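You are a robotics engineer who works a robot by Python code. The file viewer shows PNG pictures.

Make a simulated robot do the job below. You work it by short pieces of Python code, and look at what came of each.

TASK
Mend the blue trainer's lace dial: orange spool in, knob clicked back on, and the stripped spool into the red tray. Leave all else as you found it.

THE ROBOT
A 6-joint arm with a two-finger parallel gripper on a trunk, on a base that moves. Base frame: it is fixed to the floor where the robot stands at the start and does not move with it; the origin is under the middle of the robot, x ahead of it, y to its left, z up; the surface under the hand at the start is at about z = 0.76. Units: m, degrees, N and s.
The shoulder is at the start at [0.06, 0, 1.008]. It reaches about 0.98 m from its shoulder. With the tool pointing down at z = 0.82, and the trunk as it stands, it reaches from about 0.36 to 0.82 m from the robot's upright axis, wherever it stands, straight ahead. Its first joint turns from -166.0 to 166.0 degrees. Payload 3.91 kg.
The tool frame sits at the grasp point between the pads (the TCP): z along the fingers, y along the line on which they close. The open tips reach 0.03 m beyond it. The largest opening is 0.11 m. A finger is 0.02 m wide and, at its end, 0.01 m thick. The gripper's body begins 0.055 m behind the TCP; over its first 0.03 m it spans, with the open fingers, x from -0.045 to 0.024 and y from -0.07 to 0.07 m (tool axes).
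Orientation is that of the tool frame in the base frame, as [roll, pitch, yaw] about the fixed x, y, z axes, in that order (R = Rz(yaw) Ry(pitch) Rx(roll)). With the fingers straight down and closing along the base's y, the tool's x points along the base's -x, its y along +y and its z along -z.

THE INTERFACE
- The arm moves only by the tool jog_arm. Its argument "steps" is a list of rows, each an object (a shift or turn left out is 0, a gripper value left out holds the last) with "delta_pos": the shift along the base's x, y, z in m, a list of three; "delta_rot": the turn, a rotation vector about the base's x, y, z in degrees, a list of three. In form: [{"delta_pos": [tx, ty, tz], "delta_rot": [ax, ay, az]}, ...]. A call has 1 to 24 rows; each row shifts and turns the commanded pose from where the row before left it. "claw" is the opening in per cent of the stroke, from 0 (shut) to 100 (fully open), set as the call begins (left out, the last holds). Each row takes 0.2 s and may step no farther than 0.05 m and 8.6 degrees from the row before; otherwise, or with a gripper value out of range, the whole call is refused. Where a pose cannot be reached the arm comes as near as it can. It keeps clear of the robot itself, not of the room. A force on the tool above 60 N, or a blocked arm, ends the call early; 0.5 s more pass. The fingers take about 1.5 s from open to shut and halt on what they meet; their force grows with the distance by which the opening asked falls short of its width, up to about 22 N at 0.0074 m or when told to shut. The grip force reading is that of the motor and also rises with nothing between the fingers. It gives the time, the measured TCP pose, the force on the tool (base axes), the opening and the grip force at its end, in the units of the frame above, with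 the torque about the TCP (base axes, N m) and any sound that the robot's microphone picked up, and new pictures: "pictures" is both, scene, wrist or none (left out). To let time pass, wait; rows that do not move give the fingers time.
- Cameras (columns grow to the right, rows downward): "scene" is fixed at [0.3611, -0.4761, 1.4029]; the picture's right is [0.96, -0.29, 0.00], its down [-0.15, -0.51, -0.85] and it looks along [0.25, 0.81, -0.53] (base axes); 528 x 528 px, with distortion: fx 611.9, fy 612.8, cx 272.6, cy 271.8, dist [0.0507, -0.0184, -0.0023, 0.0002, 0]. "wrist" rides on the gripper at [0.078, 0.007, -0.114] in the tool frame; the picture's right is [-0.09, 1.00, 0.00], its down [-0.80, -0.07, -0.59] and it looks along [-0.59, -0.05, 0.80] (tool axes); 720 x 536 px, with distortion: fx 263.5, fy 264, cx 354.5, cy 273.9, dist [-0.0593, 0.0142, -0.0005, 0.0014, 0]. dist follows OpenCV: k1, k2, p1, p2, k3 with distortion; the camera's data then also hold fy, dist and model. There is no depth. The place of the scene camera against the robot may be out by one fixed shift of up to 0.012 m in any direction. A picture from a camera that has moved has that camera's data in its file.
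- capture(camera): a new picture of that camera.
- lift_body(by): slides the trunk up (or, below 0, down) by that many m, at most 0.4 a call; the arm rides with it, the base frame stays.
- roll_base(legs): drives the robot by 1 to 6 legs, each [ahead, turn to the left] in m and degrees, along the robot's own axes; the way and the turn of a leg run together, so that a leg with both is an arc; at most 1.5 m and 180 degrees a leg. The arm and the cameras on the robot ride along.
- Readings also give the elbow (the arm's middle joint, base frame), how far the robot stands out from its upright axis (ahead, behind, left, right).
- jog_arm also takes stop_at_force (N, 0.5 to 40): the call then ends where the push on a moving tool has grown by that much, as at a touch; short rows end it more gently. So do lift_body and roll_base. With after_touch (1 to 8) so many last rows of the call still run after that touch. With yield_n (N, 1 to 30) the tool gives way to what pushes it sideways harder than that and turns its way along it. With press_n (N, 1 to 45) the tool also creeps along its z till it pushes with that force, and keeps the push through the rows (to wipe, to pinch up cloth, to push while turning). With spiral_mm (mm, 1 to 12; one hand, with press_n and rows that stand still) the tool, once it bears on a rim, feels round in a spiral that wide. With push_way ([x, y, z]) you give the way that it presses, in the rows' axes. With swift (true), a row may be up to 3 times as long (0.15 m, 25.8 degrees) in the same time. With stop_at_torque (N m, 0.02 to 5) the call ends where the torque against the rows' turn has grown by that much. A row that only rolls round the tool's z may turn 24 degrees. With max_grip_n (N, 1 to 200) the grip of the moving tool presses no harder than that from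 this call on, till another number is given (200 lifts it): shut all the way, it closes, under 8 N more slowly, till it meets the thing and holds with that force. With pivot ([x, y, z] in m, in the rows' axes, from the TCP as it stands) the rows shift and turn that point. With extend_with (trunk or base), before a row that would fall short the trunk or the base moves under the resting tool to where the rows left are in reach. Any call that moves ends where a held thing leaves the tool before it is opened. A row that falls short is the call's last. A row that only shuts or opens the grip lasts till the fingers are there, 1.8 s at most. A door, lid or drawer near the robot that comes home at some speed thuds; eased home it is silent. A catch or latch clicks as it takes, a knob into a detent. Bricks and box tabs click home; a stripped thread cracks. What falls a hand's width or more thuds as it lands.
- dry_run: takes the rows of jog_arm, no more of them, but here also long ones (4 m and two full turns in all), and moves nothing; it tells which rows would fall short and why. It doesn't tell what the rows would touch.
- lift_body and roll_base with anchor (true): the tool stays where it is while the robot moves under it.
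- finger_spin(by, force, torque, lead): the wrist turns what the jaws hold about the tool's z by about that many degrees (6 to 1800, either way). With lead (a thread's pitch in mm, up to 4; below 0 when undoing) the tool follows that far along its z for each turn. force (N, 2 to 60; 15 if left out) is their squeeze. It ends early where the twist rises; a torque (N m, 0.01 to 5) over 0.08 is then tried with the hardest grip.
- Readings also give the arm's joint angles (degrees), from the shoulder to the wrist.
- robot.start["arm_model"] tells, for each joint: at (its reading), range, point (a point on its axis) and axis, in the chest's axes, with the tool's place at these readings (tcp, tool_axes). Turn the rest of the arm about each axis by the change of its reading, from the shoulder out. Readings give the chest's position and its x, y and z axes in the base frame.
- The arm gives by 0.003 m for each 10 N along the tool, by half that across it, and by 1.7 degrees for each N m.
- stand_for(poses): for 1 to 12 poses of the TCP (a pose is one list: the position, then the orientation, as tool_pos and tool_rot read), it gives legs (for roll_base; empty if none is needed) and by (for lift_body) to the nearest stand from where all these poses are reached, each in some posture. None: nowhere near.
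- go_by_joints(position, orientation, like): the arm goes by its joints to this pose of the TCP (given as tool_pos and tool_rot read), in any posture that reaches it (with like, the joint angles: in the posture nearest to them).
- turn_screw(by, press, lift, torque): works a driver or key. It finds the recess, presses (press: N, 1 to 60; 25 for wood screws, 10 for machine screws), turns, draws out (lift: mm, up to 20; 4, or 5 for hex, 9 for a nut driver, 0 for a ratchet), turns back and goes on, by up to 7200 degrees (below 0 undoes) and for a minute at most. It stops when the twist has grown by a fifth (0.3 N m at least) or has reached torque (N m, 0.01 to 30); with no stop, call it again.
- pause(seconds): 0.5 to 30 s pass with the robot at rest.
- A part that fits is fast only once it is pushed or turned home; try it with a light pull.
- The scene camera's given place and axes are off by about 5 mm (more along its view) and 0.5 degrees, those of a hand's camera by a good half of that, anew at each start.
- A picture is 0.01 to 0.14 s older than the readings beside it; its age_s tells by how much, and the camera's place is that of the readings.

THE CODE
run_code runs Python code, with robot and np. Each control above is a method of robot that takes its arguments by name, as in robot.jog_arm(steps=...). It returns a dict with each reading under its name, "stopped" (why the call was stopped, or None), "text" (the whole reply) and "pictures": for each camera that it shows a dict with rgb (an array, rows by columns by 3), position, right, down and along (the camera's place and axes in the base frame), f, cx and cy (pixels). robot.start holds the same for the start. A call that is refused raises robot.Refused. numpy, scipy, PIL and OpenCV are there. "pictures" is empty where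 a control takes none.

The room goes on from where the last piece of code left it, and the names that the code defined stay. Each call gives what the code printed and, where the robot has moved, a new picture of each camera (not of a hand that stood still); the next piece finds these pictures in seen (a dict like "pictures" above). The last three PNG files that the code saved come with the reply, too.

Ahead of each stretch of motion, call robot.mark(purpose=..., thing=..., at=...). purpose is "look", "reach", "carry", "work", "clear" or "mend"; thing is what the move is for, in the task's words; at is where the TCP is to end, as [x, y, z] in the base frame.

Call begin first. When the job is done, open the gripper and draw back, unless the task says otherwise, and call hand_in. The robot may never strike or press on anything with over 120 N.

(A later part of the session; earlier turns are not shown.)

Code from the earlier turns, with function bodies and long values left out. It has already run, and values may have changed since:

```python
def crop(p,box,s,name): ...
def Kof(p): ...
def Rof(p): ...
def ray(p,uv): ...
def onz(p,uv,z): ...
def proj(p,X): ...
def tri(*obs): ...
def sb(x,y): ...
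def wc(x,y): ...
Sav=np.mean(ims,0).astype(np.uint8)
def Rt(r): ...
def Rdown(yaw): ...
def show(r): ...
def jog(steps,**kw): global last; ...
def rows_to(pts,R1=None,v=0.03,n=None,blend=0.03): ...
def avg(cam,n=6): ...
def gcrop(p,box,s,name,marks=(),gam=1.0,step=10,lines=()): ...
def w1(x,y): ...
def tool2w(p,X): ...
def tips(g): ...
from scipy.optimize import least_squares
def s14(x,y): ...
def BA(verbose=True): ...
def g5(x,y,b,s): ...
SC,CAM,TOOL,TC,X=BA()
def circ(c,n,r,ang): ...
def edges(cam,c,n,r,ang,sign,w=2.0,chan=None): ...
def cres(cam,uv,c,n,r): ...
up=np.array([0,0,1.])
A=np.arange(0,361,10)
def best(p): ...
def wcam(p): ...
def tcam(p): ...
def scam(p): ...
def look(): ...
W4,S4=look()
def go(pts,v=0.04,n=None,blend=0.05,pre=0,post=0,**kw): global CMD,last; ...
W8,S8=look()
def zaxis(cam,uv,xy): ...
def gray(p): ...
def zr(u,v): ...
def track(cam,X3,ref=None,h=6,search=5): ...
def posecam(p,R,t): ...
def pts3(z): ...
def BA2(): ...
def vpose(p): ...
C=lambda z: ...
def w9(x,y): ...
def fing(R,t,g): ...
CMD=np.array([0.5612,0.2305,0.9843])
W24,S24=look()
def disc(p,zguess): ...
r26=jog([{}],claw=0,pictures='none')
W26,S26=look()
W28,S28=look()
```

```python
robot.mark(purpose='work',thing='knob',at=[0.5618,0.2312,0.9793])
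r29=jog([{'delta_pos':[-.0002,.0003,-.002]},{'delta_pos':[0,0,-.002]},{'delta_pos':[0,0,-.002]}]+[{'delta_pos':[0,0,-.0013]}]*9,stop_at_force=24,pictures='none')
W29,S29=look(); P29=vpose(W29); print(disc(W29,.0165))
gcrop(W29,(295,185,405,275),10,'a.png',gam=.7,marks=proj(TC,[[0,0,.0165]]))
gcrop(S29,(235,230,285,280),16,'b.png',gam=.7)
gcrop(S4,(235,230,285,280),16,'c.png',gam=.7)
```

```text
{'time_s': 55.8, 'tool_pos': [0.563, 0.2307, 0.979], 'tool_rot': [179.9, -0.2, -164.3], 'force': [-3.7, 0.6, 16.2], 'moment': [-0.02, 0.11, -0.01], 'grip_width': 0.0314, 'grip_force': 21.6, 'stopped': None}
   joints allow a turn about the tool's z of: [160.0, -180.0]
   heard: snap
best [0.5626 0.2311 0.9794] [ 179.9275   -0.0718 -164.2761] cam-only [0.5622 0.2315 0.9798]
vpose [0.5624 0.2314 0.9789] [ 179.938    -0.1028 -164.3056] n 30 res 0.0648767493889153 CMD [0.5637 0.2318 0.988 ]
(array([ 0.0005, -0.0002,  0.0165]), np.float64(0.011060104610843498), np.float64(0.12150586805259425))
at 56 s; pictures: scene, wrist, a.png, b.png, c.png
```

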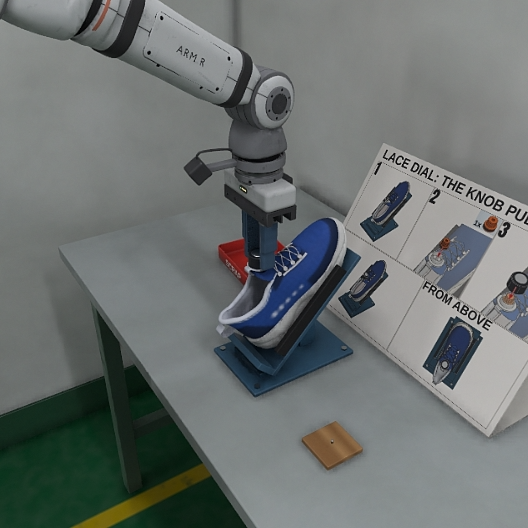

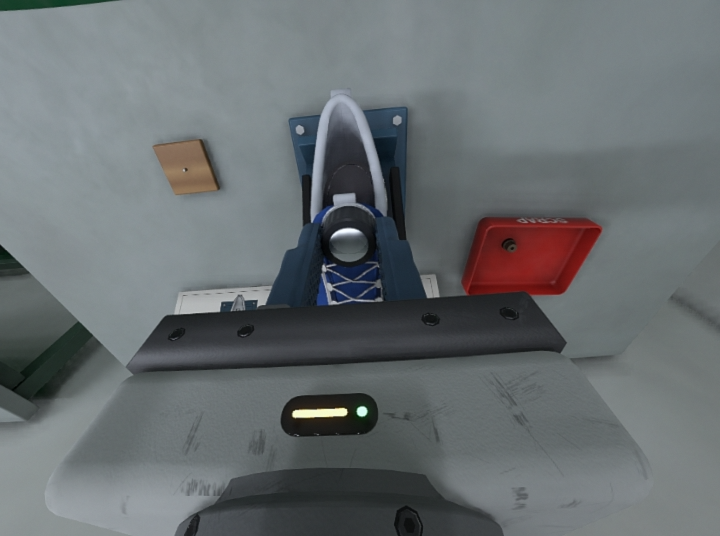

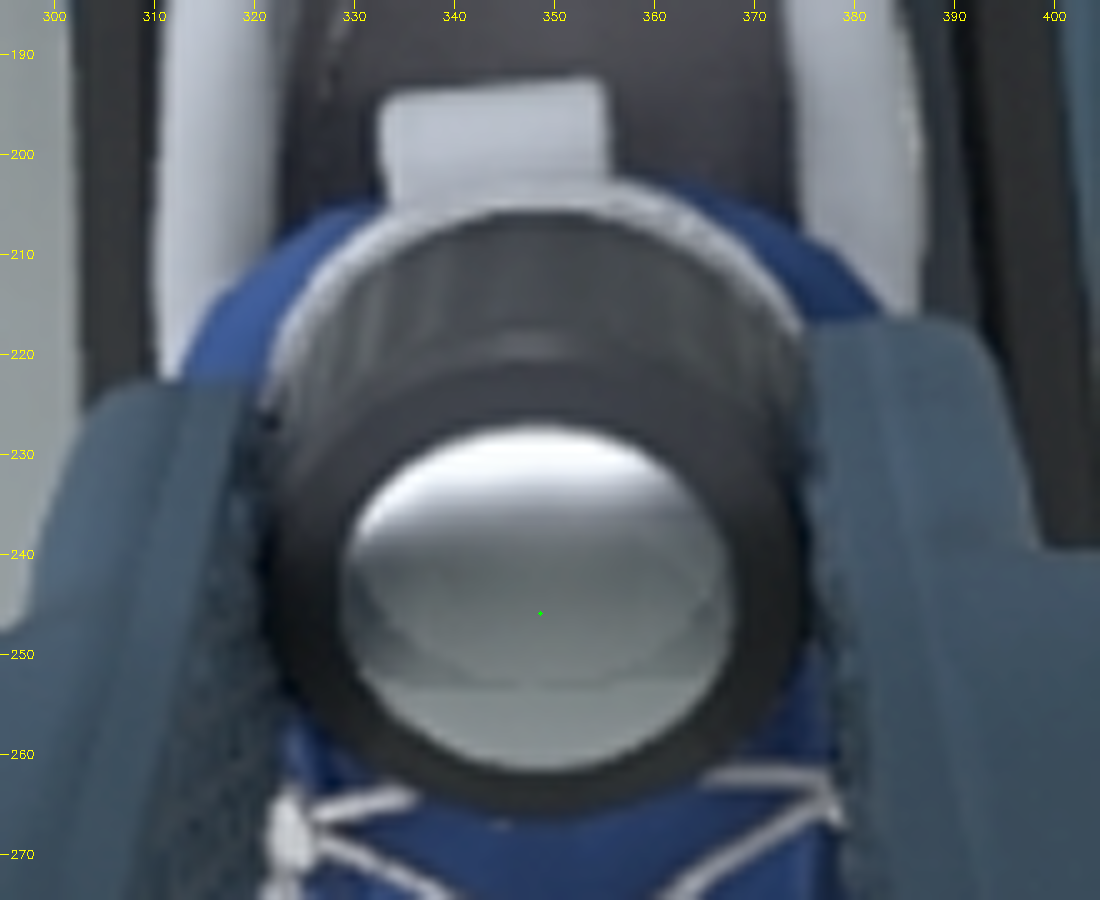

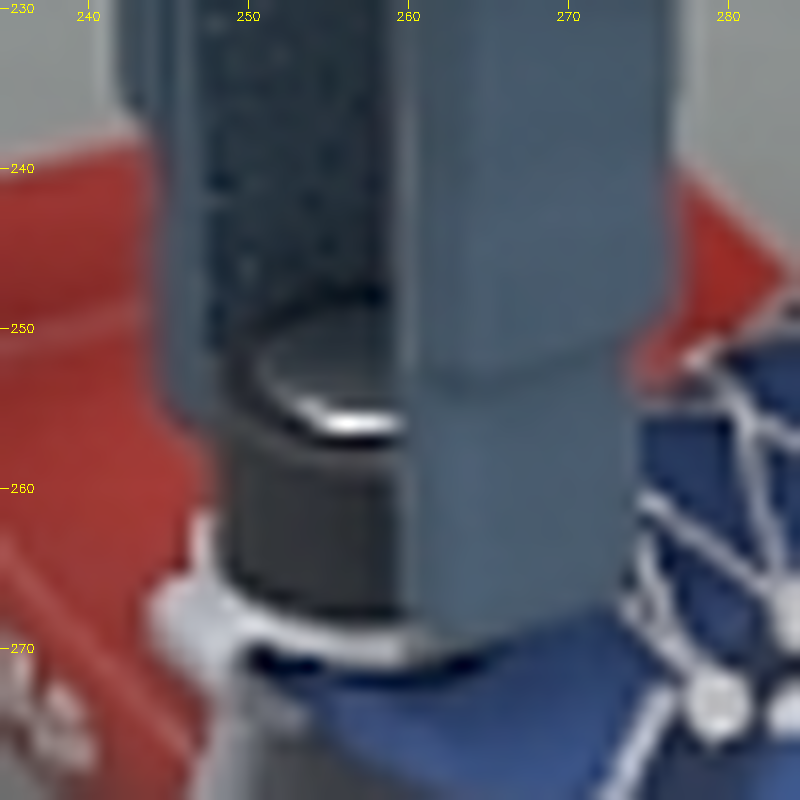

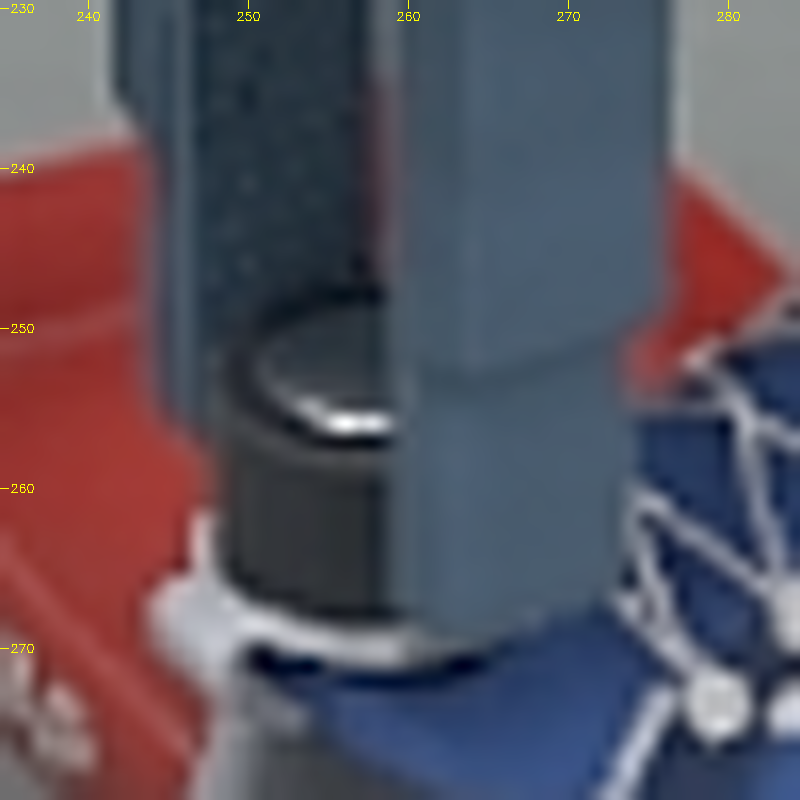

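```python
robot.mark(purpose='work',thing='knob',at=[0.5618,0.2312,0.98])
r30=jog([{'delta_pos':[-.0002,0,.002]}]*3+[{},{}],pictures='none')
fz=r30.get('mean force',r30['force'])[2]; k=max(1.8,(16.2-fz)/6); dz=min(.004,max(0,(fz+3.5)/k/1000)); print(fz,k,dz)
if dz>.0003: r31=jog([{'delta_pos':[0,0,dz/3]}]*3+[{},{}],pictures='none')
W31,S31=look(); P31=vpose(W31); print(disc(W31,.0165))
gcrop(S31,(235,230,285,280),16,'b.png',gam=.7)
```

```text
{'time_s': 56.9, 'tool_pos': [0.563, 0.2307, 0.979], 'tool_rot': [-180.0, 0.0, -164.2], 'force': [1.8, -1.2, 6.0], 'moment': [-0.05, -0.03, 0.02], 'grip_width': 0.0314, 'grip_force': 22.4, 'stopped': None}
   mean force: [1.95, -1.07, 6.58]
   joints allow a turn about the tool's z of: [160.0, -180.0]
6.58 1.8 0.004
{'time_s': 58.0, 'tool_pos': [0.563, 0.2308, 0.979], 'tool_rot': [-179.9, -0.1, -164.2], 'force': [1.9, -3.7, -1.5], 'moment': [-0.03, -0.07, 0.0], 'grip_width': 0.0314, 'grip_force': 22.4, 'stopped': None}
   mean force: [1.17, -2.99, -1.35]
   joints allow a turn about the tool's z of: [160.0, -180.0]
best [0.5625 0.2312 0.9787] [-179.8975   -0.082  -164.256 ] cam-only [0.562  0.2317 0.9785]
vpose [0.5624 0.2315 0.9789] [-179.9014   -0.181  -164.3119] n 33 res 0.061764273951638415 CMD [0.5637 0.2318 0.988 ]
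(array([ 0.0005, -0.0002,  0.0165]), np.float64(0.011054753237041571), np.float64(0.12753993135235148))
at 58 s; pictures: scene, wrist, b.png
```

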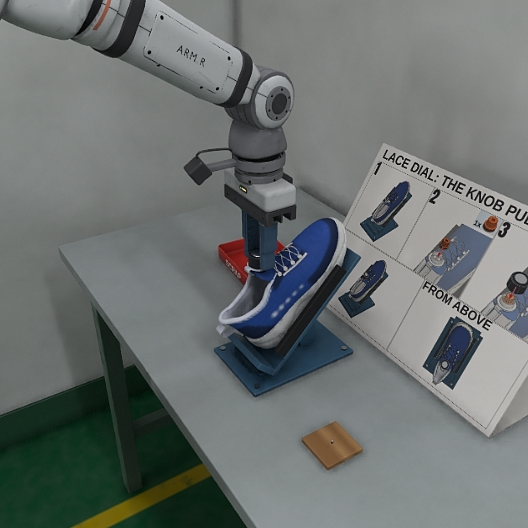

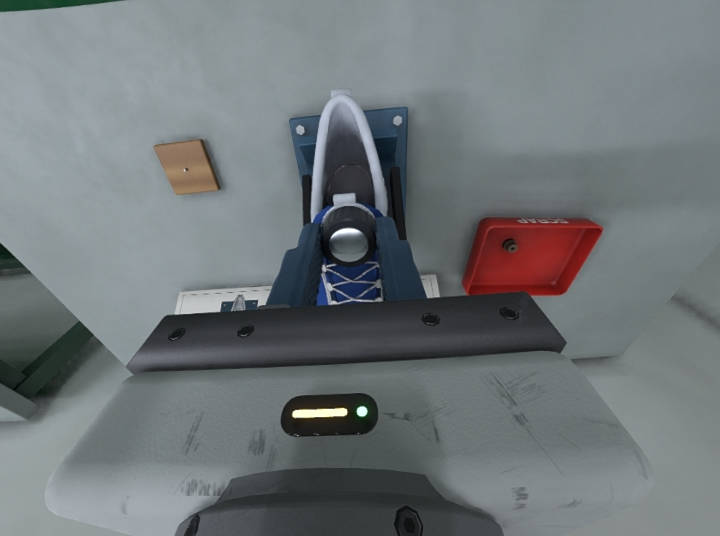

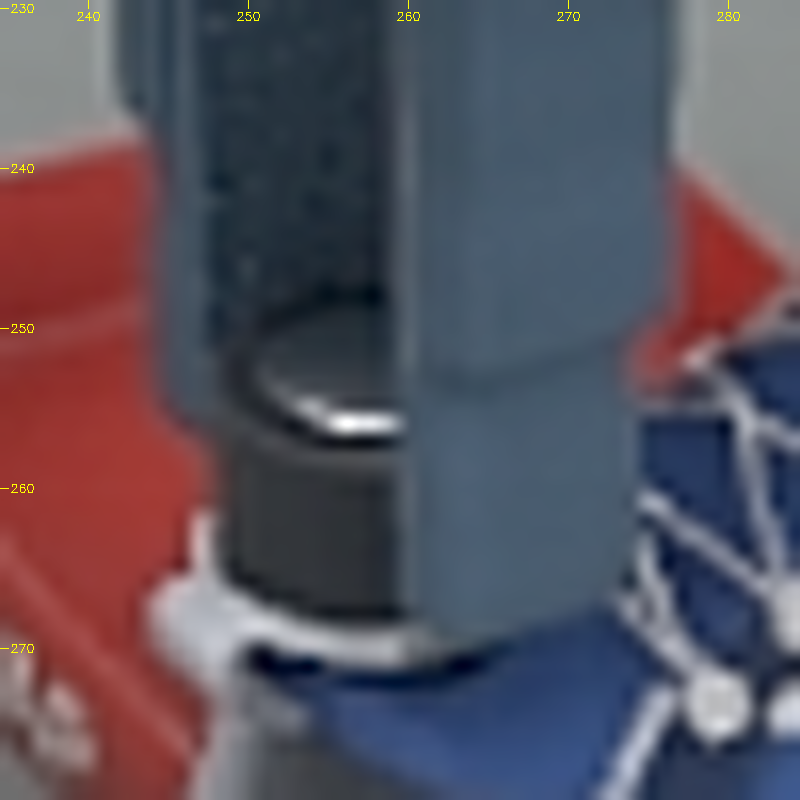

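```python
r32=jog([{'delta_pos':[0,-.0003,.0007]}]*2+[{},{}],pictures='none')
W32,S32=look(); P32=vpose(W32); print(disc(W32,.0165))
```

```text
{'time_s': 58.9, 'tool_pos': [0.5631, 0.2308, 0.9789], 'tool_rot': [180.0, -0.3, -164.3], 'force': [-1.2, -3.7, -4.1], 'moment': [0.07, -0.04, -0.03], 'grip_width': 0.0314, 'grip_force': 21.9, 'stopped': None}
   mean force: [-1.52, -2.57, -3.8]
   joints allow a turn about the tool's z of: [160.0, -180.0]
best [0.563  0.2306 0.9788] [-179.9031   -0.2528 -164.3294] cam-only [0.5629 0.2303 0.9788]
vpose [0.5624 0.2315 0.979 ] [-179.9813   -0.2774 -164.3171] n 35 res 0.061882993057508884 CMD [0.5637 0.2318 0.988 ]
(array([ 0.0005, -0.0002,  0.0165]), np.float64(0.011060969542360412), np.float64(0.11916683777213394))
at 59 s; pictures: scene, wrist
```

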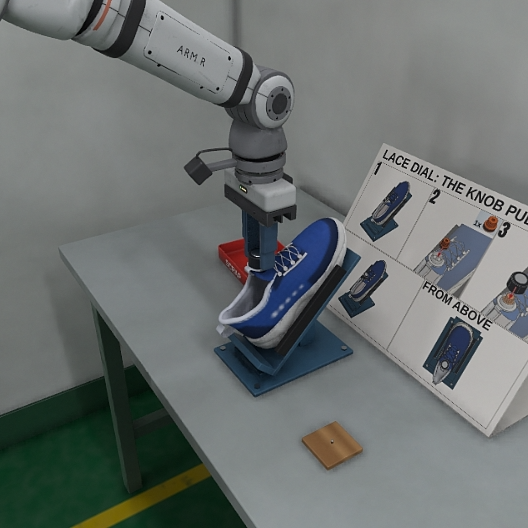

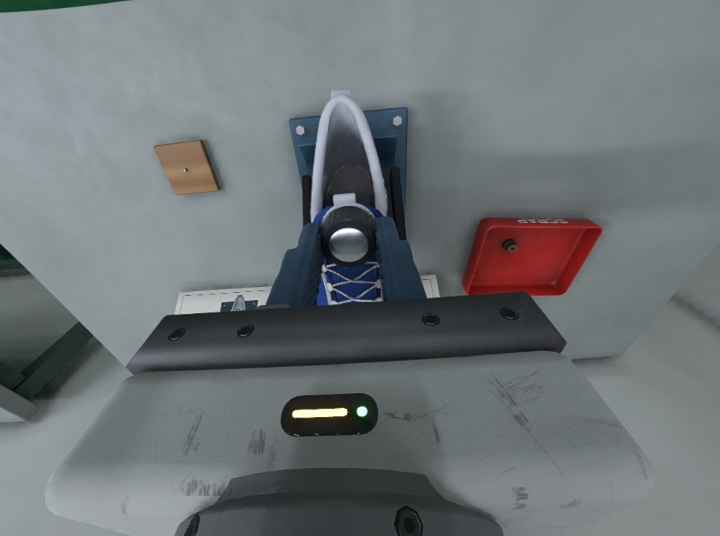

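```python
CMD=np.array([0.5627,0.2318,0.981])
robot.mark(purpose='clear',thing='knob',at=[0.50,0.222,1.11])
r33=jog([{}],claw=60,pictures='none')
r34=go([[CMD[0],CMD[1],1.05],[0.50,0.222,1.11]],claw=100,v=0.035)
W34,S34=look()
both=np.hstack([Sav[190:480,200:380],S34['rgb'][190:480,200:380]]); crop(both,(0,0,360,290),4,'a.png')
both=np.hstack([Sav[235:285,235:285],S34['rgb'][235:285,235:285]]); crop(both,(0,0,100,50),14,'b.png')
gcrop(W34,(200,140,540,300),4,'c.png',gam=.8,step=50)
```

```text
{'time_s': 60.3, 'tool_pos': [0.5632, 0.2307, 0.9787], 'tool_rot': [179.8, -0.1, -164.3], 'force': [-0.1, 0.9, 0.8], 'moment': [-0.01, -0.01, 0.02], 'grip_width': 0.0663, 'grip_force': 0.0, 'stopped': None}
   mean force: [0.07, 0.06, 0.13]
   joints allow a turn about the tool's z of: [160.0, -180.0]
{'time_s': 62.1, 'tool_pos': [0.4992, 0.222, 1.1104], 'tool_rot': [179.8, -0.1, -164.3], 'force': [0.3, -0.4, 0.4], 'moment': [0.03, 0.02, -0.04], 'grip_width': 0.1093, 'grip_force': 0.1, 'stopped': None}
   joints allow a turn about the tool's z of: [160.0, -180.0]
best [0.4991 0.2218 1.1101] [ 179.8364   -0.1074 -164.3263] cam-only [0.499  0.2216 1.1097]
at 62 s; pictures: scene, wrist, a.png, b.png, c.png
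```

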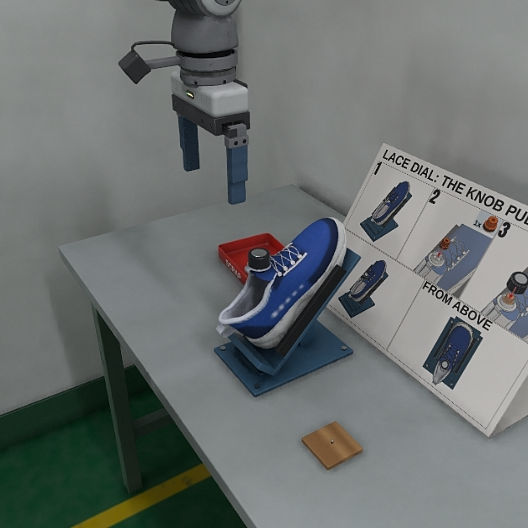

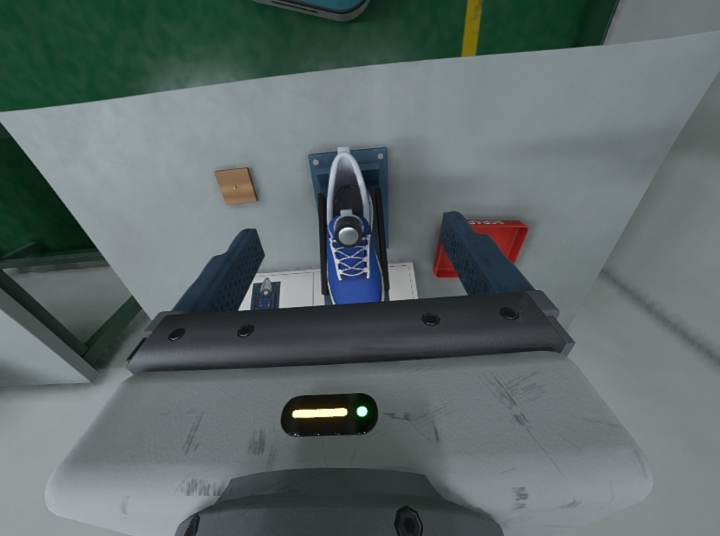

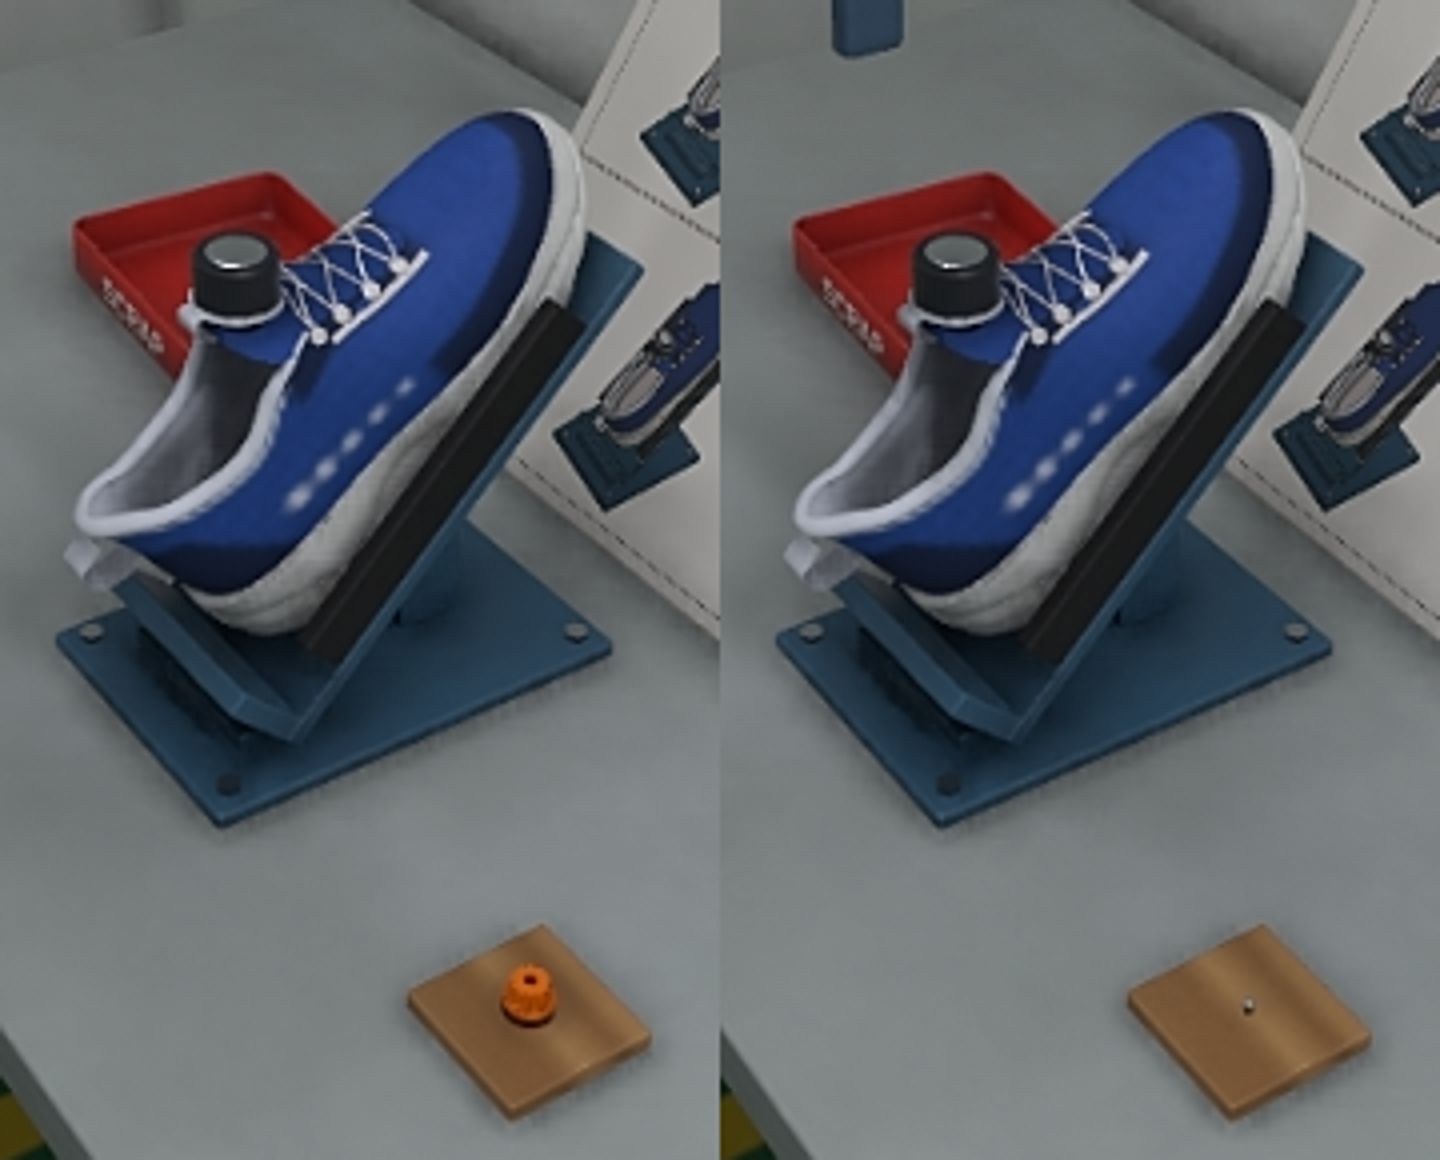

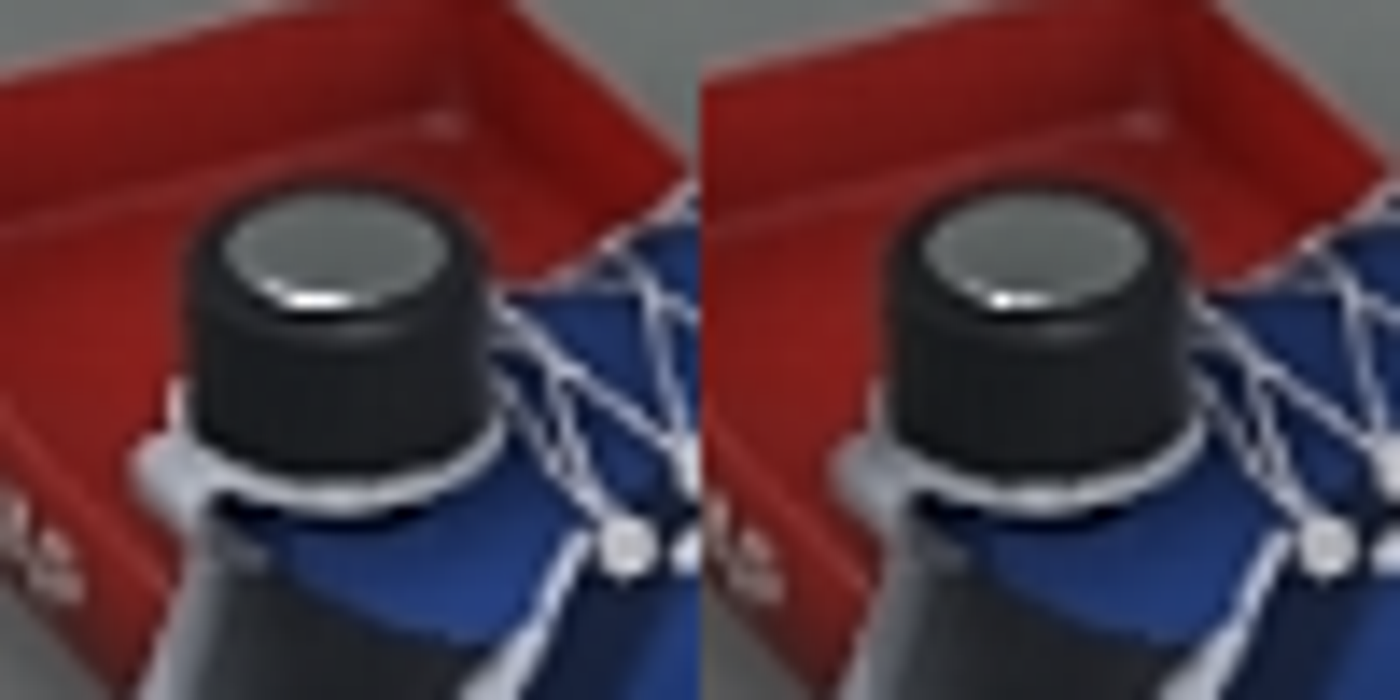

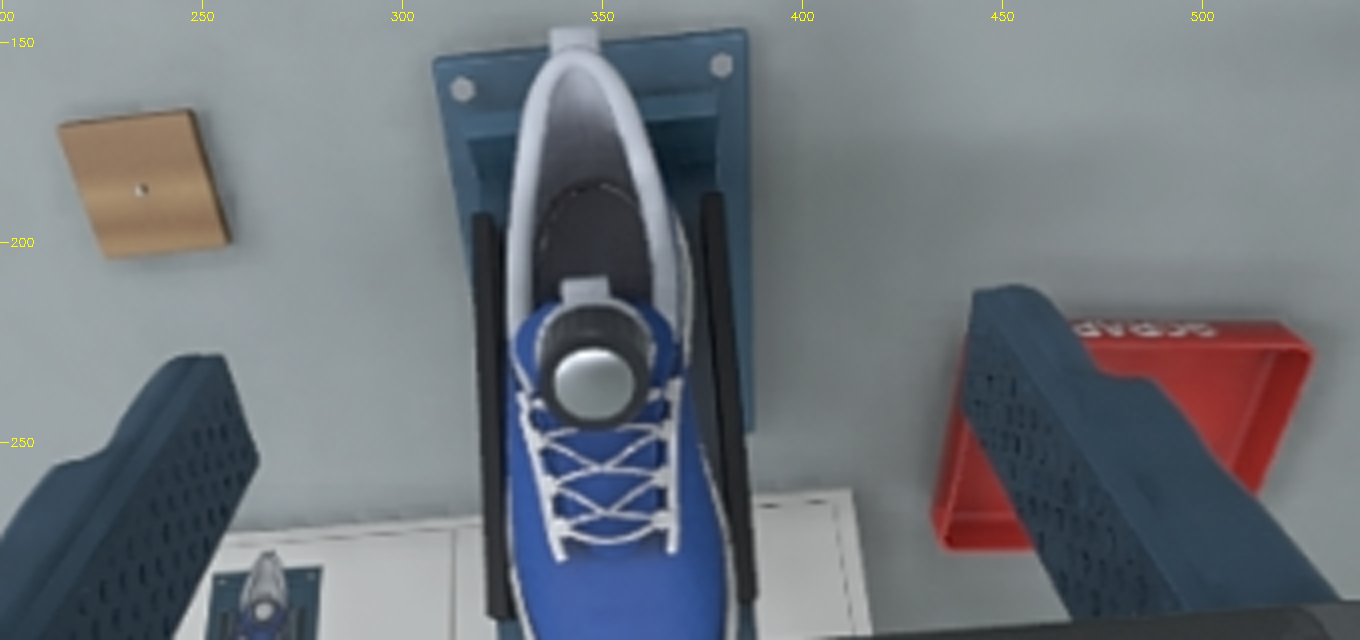

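Request:
hand_in()

```text
Handed in.
```

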